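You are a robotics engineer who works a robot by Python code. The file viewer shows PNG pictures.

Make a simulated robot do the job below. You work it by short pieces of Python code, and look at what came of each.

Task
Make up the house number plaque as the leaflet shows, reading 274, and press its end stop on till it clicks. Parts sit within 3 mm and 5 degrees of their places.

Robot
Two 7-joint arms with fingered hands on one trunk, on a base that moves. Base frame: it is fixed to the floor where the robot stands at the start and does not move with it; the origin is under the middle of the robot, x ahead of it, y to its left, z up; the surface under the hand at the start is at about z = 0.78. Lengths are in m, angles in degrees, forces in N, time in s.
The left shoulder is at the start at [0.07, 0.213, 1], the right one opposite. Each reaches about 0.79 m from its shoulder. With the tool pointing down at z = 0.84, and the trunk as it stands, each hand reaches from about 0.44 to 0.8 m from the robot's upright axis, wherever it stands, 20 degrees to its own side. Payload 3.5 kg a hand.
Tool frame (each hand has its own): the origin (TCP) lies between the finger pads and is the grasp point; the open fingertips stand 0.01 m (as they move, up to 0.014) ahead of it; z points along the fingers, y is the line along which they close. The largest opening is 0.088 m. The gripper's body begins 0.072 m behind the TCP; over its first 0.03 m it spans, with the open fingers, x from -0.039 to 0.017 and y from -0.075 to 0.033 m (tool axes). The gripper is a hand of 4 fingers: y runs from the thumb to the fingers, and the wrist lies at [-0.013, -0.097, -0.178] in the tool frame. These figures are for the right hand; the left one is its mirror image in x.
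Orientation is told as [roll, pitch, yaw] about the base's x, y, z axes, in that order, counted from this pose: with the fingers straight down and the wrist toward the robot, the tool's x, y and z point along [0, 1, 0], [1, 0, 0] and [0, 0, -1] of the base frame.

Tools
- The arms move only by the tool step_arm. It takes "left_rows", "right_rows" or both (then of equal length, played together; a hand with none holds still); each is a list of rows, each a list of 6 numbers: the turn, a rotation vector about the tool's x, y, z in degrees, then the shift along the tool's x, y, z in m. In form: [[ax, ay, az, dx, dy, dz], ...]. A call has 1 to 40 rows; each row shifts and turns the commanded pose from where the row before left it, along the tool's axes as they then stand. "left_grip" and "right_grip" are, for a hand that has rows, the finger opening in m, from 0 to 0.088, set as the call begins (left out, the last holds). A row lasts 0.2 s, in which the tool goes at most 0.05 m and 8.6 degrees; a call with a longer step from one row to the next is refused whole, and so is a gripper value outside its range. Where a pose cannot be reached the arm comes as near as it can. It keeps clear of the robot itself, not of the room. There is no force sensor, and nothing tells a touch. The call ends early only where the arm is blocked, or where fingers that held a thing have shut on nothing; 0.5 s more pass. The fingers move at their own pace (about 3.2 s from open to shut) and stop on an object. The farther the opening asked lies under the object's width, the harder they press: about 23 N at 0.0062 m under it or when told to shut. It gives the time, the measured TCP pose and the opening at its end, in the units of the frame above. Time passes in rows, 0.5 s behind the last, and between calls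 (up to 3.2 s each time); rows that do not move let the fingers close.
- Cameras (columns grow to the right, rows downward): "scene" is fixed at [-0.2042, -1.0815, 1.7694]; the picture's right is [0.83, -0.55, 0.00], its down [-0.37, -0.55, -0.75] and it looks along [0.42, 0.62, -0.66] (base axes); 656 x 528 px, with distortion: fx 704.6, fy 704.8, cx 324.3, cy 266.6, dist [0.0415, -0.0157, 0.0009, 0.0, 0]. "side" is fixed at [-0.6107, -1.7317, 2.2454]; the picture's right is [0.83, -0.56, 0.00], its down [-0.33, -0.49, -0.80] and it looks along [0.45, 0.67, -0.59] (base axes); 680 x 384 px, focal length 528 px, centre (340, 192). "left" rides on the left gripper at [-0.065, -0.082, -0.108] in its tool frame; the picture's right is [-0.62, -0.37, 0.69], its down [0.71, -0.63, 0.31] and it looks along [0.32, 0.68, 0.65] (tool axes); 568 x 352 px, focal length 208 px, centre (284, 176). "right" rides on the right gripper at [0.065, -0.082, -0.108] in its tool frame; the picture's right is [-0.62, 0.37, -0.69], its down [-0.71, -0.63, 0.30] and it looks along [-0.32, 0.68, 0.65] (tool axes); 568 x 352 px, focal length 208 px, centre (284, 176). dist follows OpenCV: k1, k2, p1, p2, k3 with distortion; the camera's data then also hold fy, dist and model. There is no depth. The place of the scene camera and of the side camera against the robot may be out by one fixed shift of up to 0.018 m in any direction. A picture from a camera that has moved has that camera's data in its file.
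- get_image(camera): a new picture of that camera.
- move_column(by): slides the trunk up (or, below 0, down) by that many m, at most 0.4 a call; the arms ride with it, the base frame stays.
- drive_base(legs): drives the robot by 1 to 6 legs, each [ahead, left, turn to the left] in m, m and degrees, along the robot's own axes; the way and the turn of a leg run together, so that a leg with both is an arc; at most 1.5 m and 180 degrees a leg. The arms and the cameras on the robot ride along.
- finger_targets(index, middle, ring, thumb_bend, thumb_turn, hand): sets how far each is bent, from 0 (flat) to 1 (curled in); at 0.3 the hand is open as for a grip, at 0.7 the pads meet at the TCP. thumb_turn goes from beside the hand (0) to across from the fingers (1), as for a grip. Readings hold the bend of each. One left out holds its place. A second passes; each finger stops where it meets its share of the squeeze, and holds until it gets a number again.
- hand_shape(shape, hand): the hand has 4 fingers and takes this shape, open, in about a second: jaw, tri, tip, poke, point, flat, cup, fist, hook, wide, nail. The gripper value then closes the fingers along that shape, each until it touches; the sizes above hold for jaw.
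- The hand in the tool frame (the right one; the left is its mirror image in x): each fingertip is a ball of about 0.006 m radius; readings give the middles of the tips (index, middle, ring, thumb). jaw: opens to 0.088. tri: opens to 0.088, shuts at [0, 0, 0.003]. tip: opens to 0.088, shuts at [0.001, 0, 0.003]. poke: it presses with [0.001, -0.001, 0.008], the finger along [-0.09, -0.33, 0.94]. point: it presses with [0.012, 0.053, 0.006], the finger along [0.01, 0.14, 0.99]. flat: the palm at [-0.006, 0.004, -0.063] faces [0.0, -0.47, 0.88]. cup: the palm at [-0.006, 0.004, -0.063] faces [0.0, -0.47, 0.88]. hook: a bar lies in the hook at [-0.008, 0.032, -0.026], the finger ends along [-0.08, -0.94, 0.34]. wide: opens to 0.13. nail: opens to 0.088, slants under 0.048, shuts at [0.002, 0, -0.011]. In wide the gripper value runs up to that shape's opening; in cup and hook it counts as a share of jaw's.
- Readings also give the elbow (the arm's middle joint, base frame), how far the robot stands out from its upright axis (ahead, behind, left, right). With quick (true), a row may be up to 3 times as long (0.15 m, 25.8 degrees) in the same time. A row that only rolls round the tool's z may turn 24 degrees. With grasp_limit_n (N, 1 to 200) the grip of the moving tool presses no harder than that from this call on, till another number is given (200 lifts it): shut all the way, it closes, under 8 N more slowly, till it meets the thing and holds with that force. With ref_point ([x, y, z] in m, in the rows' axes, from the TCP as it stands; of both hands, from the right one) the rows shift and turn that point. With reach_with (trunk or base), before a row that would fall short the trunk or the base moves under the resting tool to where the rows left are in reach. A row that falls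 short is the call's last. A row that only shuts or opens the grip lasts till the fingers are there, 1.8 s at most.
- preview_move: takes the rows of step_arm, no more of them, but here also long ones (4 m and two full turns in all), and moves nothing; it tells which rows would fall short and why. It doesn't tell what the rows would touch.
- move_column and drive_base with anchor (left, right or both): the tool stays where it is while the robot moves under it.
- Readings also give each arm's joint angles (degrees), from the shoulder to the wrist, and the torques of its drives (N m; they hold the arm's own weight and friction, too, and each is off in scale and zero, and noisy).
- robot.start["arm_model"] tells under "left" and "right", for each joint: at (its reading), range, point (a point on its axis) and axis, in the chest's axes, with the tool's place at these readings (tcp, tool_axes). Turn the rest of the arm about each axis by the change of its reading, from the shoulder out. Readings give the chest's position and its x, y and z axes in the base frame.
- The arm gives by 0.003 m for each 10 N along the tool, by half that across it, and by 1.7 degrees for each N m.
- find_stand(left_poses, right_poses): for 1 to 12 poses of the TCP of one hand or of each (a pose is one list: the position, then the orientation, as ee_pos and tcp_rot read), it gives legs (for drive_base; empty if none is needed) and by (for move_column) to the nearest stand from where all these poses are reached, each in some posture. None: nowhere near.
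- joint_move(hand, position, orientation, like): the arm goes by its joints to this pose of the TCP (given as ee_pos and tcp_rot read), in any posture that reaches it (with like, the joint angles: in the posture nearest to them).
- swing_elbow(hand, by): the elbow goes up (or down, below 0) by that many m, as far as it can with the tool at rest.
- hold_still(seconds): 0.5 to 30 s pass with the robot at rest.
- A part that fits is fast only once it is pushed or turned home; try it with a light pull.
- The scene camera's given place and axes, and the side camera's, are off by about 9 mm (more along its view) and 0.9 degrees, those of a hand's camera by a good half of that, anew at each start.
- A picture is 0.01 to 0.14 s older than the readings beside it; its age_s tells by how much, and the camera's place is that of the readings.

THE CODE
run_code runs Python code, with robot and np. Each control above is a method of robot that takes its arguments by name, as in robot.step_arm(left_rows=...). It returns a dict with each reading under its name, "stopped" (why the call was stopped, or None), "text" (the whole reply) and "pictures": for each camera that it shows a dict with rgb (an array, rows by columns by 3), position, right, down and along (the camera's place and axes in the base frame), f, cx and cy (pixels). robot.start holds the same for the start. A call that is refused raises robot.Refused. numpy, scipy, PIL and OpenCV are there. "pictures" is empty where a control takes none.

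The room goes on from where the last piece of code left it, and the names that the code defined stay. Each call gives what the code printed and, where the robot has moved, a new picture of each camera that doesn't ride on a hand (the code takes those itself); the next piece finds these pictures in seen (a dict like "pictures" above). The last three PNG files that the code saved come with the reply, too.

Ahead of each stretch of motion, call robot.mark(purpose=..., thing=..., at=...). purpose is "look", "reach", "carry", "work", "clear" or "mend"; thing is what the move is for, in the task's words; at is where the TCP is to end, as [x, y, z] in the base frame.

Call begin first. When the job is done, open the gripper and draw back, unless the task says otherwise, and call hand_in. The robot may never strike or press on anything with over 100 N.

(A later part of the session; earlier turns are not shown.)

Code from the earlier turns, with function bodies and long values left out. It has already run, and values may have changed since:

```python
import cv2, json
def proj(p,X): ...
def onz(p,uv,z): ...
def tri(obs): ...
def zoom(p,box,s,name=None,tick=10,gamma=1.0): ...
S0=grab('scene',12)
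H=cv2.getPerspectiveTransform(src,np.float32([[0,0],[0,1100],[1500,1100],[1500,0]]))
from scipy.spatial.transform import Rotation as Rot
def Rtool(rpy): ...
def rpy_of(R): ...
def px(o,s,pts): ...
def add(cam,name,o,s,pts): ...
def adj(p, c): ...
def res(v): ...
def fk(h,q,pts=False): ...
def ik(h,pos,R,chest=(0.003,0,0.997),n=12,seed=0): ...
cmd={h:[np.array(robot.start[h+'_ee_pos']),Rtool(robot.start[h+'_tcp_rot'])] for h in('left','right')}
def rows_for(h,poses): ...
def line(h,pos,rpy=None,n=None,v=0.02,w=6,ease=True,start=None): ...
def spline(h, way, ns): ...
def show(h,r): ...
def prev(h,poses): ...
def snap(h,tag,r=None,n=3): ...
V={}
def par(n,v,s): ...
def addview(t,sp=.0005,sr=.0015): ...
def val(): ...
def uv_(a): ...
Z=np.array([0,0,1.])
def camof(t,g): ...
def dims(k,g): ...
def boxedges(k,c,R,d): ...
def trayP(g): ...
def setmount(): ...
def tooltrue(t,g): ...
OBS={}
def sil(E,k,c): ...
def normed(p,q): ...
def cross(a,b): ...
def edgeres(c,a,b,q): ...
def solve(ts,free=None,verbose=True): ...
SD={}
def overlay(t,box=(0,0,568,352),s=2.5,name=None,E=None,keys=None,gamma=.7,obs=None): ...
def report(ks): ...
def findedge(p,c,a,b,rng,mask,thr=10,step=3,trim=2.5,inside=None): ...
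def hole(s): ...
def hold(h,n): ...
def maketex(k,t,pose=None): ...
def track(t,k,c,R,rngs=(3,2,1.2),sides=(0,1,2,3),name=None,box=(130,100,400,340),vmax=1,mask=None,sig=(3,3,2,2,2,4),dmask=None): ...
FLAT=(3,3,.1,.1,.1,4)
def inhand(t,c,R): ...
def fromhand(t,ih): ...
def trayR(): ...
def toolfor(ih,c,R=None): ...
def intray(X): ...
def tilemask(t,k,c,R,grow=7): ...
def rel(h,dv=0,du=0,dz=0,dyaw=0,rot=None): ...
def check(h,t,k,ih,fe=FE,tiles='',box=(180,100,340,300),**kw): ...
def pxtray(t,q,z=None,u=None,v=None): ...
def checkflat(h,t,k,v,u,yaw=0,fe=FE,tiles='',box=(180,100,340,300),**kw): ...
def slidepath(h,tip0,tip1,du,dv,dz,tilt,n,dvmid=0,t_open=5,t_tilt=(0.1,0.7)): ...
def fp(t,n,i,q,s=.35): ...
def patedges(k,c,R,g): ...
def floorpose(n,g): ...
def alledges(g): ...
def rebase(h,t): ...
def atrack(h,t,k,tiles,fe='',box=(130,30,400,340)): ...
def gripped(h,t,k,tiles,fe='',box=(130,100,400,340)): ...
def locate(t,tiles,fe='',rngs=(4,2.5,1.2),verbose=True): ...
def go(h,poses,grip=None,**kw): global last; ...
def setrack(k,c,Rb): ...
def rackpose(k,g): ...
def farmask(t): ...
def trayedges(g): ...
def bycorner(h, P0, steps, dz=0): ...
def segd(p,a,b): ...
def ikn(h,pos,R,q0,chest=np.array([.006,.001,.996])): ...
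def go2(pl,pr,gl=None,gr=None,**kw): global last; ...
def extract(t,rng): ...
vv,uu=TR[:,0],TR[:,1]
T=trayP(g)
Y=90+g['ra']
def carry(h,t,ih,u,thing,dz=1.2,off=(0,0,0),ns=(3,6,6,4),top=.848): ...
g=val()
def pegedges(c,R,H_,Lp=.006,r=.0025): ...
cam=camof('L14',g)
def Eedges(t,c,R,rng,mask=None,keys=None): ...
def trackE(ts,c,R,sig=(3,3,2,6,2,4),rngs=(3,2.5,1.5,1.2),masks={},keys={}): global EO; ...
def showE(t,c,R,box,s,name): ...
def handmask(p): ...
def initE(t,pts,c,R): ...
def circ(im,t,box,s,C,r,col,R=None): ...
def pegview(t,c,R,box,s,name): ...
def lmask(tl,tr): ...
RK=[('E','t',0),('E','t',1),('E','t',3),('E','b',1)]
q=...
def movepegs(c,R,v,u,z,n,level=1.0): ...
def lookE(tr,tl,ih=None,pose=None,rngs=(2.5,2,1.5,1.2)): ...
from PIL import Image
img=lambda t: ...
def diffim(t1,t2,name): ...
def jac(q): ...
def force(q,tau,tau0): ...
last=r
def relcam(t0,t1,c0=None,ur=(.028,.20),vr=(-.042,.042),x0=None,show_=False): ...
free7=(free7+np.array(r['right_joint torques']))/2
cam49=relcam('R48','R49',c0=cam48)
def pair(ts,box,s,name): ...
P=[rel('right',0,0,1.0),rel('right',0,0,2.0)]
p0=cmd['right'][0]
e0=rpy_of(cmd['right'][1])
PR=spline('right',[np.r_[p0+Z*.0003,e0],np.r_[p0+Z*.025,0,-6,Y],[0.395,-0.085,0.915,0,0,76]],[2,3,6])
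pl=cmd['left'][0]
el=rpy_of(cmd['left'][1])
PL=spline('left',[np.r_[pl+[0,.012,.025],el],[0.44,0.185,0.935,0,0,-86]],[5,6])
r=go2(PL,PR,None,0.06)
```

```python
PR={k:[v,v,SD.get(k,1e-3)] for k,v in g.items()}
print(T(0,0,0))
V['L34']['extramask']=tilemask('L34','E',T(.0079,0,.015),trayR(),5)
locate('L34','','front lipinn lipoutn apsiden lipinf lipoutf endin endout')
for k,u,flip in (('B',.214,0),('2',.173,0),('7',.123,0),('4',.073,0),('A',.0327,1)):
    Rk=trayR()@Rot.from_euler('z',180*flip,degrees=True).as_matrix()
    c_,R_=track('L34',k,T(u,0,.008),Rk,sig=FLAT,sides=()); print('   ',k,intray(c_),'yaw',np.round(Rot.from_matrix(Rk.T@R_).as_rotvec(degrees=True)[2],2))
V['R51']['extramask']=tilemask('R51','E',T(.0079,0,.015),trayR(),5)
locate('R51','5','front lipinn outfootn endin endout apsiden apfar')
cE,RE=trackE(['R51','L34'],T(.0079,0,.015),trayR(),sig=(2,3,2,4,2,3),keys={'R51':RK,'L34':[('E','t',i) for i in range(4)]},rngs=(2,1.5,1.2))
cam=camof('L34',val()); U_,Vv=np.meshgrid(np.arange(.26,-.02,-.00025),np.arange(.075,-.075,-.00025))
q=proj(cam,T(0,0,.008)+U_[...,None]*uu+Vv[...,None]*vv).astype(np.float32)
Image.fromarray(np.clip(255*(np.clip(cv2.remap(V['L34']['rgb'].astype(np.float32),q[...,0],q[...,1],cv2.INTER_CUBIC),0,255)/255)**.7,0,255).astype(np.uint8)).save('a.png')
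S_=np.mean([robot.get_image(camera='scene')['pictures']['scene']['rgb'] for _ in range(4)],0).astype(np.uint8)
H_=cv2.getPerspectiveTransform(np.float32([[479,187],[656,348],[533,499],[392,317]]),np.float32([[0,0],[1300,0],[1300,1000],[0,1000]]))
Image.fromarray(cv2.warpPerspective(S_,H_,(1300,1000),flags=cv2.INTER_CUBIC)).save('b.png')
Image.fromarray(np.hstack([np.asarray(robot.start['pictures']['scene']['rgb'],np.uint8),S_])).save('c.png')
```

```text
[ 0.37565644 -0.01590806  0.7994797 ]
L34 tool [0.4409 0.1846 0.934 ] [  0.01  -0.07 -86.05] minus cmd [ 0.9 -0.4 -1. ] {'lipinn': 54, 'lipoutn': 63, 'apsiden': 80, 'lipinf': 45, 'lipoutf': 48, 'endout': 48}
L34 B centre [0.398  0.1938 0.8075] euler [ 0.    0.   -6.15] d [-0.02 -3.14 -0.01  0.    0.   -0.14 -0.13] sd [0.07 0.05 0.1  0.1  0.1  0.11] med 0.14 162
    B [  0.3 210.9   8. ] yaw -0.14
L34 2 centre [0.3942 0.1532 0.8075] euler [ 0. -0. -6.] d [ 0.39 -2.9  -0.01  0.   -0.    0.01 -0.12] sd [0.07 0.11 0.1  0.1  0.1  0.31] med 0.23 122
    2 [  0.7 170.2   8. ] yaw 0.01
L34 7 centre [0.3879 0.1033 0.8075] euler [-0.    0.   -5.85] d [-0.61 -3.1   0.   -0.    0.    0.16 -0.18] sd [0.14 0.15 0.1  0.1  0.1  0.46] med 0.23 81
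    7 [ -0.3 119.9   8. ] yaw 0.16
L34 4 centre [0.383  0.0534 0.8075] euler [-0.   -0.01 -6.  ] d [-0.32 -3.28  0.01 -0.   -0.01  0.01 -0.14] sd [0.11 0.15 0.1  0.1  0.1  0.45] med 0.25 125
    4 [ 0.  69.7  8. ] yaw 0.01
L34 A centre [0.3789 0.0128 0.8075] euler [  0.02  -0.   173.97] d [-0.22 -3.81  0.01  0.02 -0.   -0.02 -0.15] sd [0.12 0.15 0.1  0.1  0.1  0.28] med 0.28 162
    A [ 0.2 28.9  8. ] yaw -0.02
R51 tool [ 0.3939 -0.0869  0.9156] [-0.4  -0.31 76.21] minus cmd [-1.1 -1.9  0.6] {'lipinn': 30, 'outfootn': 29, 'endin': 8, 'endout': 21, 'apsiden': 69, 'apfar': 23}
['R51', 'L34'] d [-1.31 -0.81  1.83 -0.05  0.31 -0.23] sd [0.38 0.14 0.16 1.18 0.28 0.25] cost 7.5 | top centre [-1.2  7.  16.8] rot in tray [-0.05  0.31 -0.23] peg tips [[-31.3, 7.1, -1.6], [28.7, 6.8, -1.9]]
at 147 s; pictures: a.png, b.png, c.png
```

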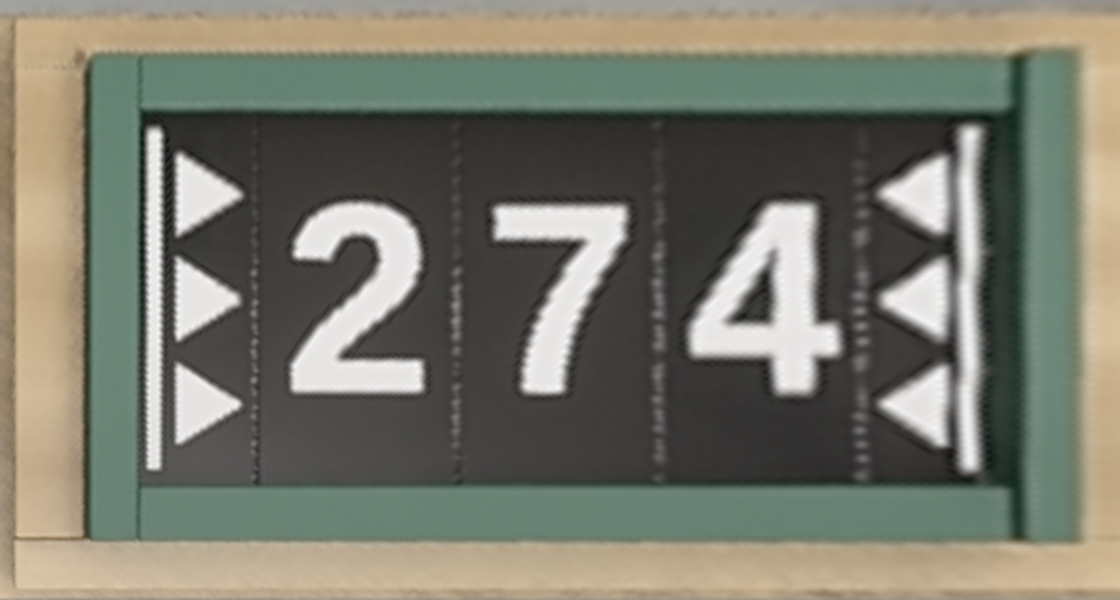

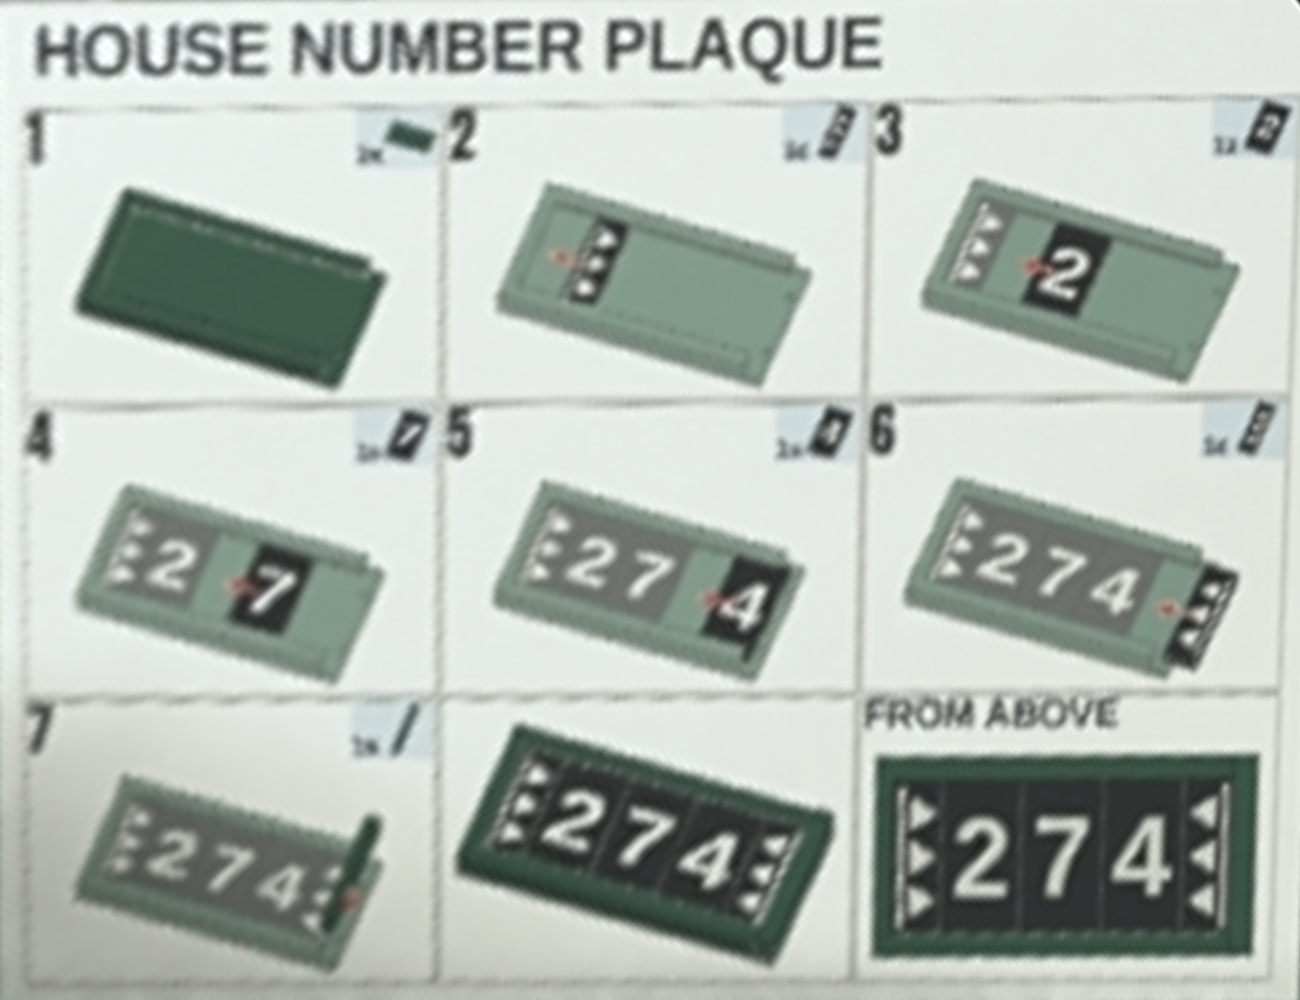

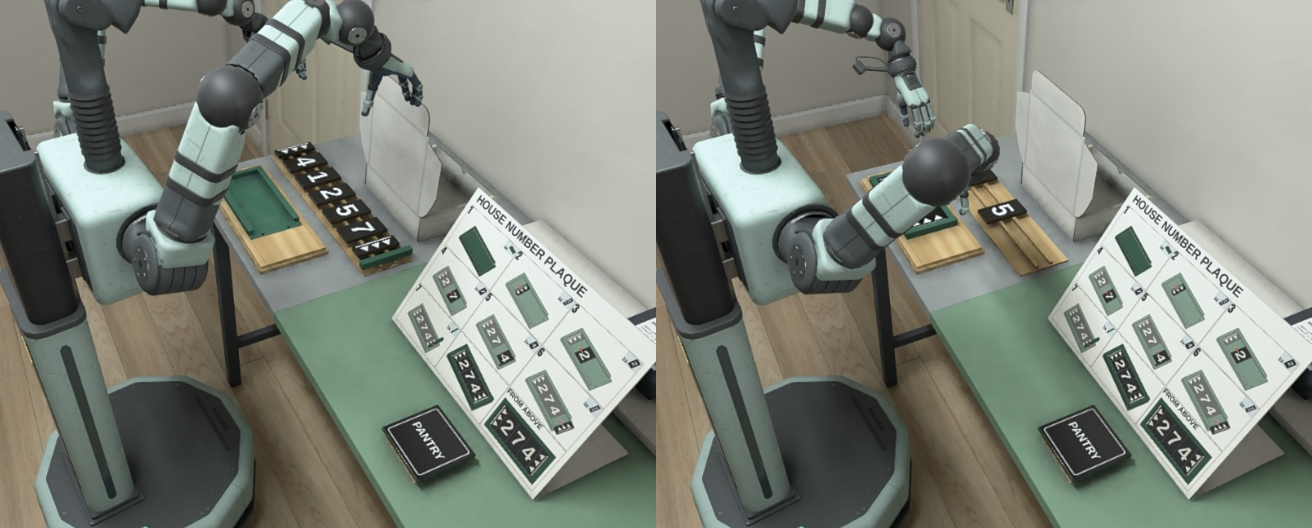

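```python
overlay('L34',(270,50,568,320),4,'a.png')
locate('L34','1','lipinn lipoutn apsiden lipinf lipoutf')
for k,u,flip in (('B',.214,0),('2',.173,0),('7',.123,0),('4',.073,0),('A',.0327,1)):
    Rk=trayR()@Rot.from_euler('z',180*flip,degrees=True).as_matrix()
    for t in ('L34','R51'):
        import io,contextlib
        with contextlib.redirect_stdout(io.StringIO()): c_,R_=track(t,k,T(u,0,.008),Rk,sig=FLAT,sides=())
        print('   ',t,k,intray(c_),'yaw',np.round(Rot.from_matrix(Rk.T@R_).as_rotvec(degrees=True)[2],2))
cE,RE=trackE(['R51','L34'],T(.0079,0,.015),trayR(),sig=(2,3,2,4,2,3),keys={'R51':RK,'L34':[('E','t',i) for i in range(4)]},rngs=(2,1.5,1.2))
E_=alledges(val())
for k in ('endin','endout','front','apend'): print(k,intray(np.array(E_[('F',k)][:2])).tolist())
overlay('L34',(270,50,568,320),4,'b.png',E=E_,keys=[k for k in E_ if k[0] in('F','1')],obs=OBS['L34'])
pegview('R51',T(.0079,0,.015),trayR(),(165,115,285,215),11,'c.png')
```

```text
L34 tool [0.4411 0.1862 0.9339] [  0.03   0.06 -86.06] minus cmd [ 1.1  1.2 -1.1] {'lipinn': 53, 'lipoutn': 61, 'apsiden': 79, 'lipinf': 44, 'lipoutf': 48}
    L34 B [  0.3 212.8   8. ] yaw -0.15
    R51 B [  0.4 214.9   8. ] yaw -0.04
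    L34 2 [  0.7 172.2   8. ] yaw 0.04
    R51 2 [  0.7 174.3   8. ] yaw -0.18
    L34 7 [ -0.3 122.    8. ] yaw 0.19
    R51 7 [ -0.2 123.9   8. ] yaw 0.26
    L34 4 [-0. 72.  8.] yaw 0.02
    R51 4 [-0.2 73.9  8. ] yaw -0.29
    L34 A [ 0.1 31.4  8. ] yaw -0.06
    R51 A [-0.1 33.3  8. ] yaw -0.2
['R51', 'L34'] d [-0.44  0.15  0.48  0.63  0.22 -0.12] sd [0.36 0.14 0.16 1.17 0.28 0.24] cost 2.4 | top centre [-0.5  8.  15.5] rot in tray [ 0.63  0.22 -0.12] peg tips [[-30.5, 8.3, -3.0], [29.5, 8.2, -3.2]]
endin [[-46.4, 228.0, 12.5], [46.4, 228.0, 12.5]]
endout [[-59.6, 239.9, 12.5], [59.6, 239.9, 12.5]]
front [[-59.6, -0.0, 0.0], [59.6, 0.0, 0.0]]
apend [[-73.8, -88.2, 0.0], [73.8, -88.2, 0.0]]
at 147 s; pictures: a.png, b.png, c.png
```

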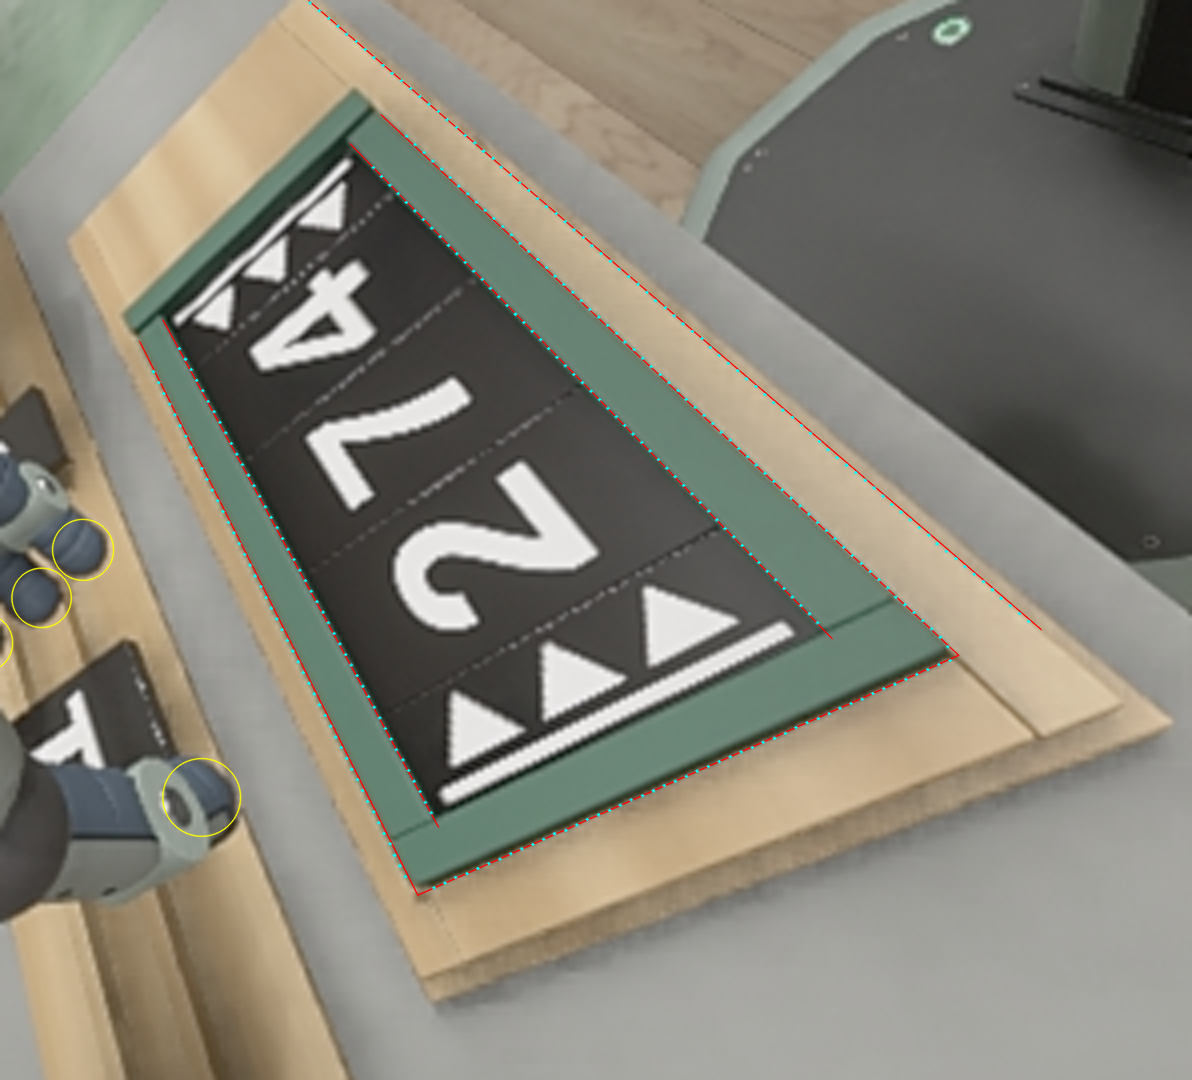

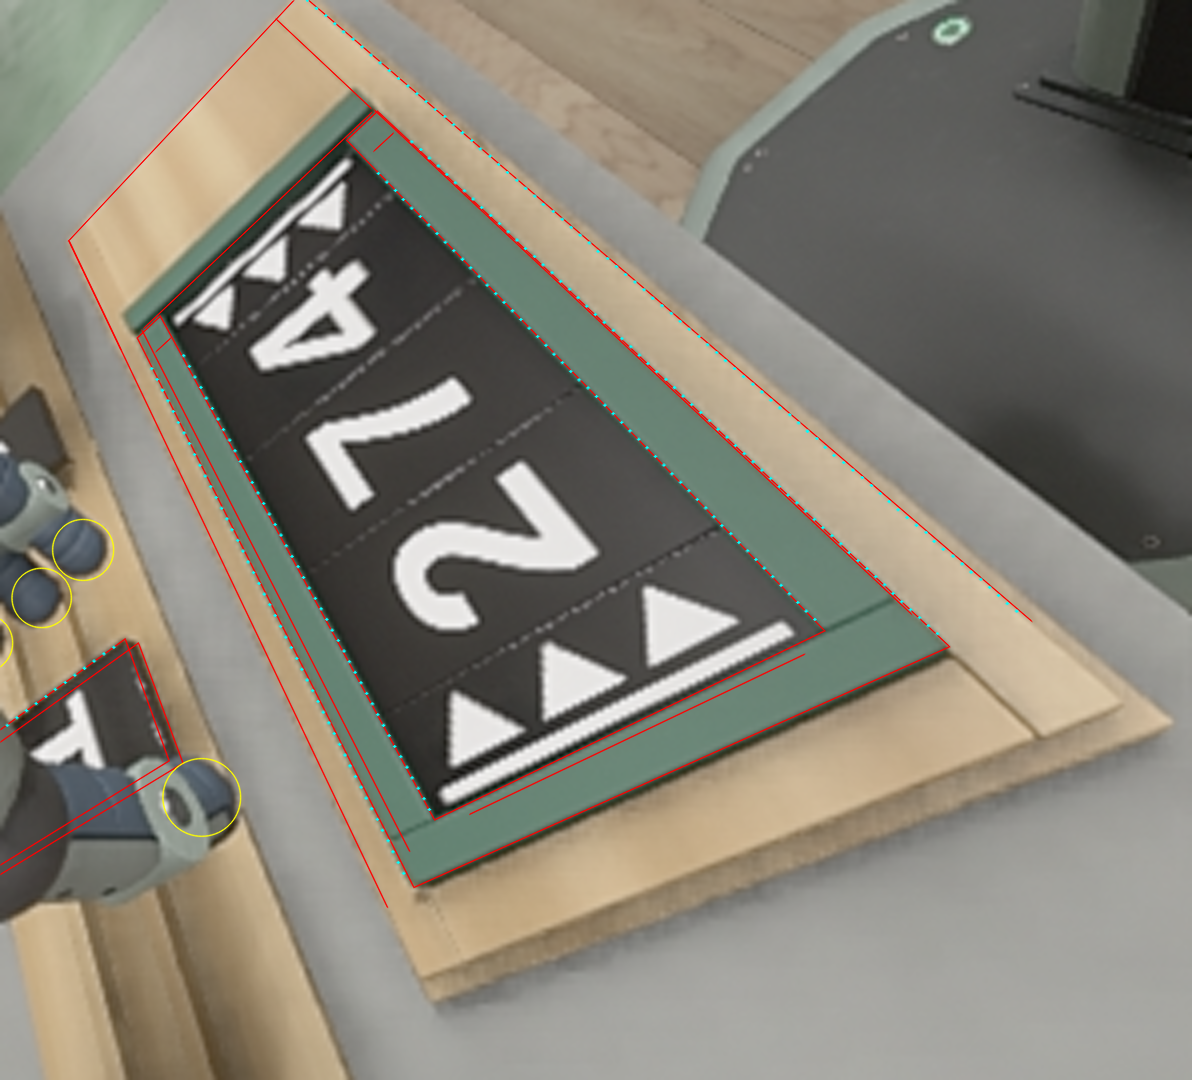

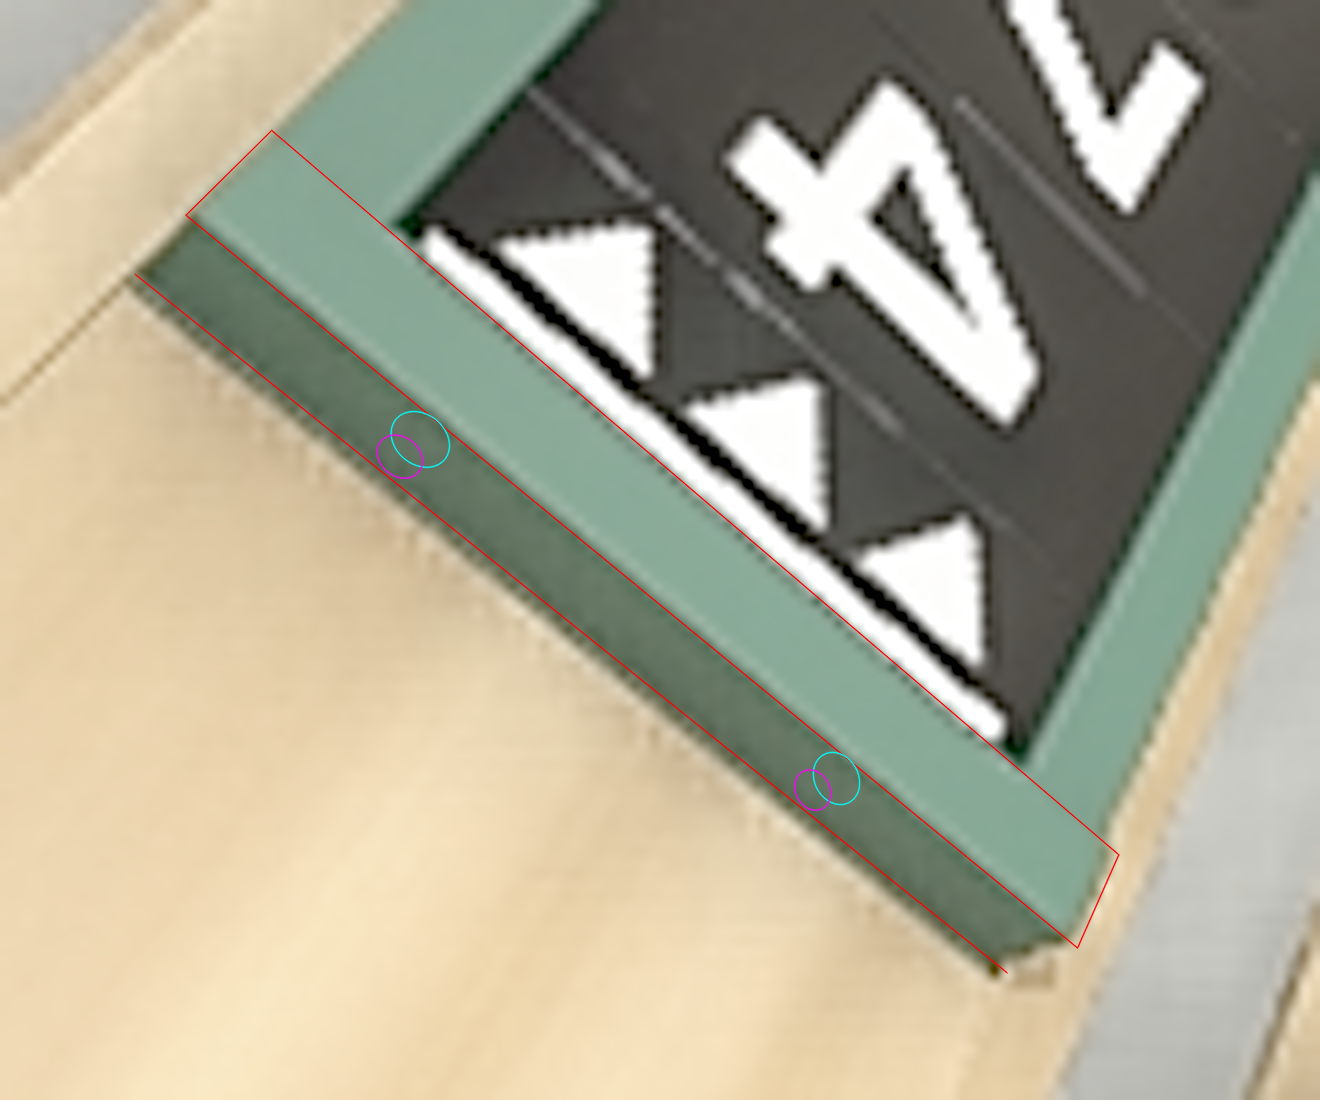

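Request:
hand_in()

```text
Handed in.
```

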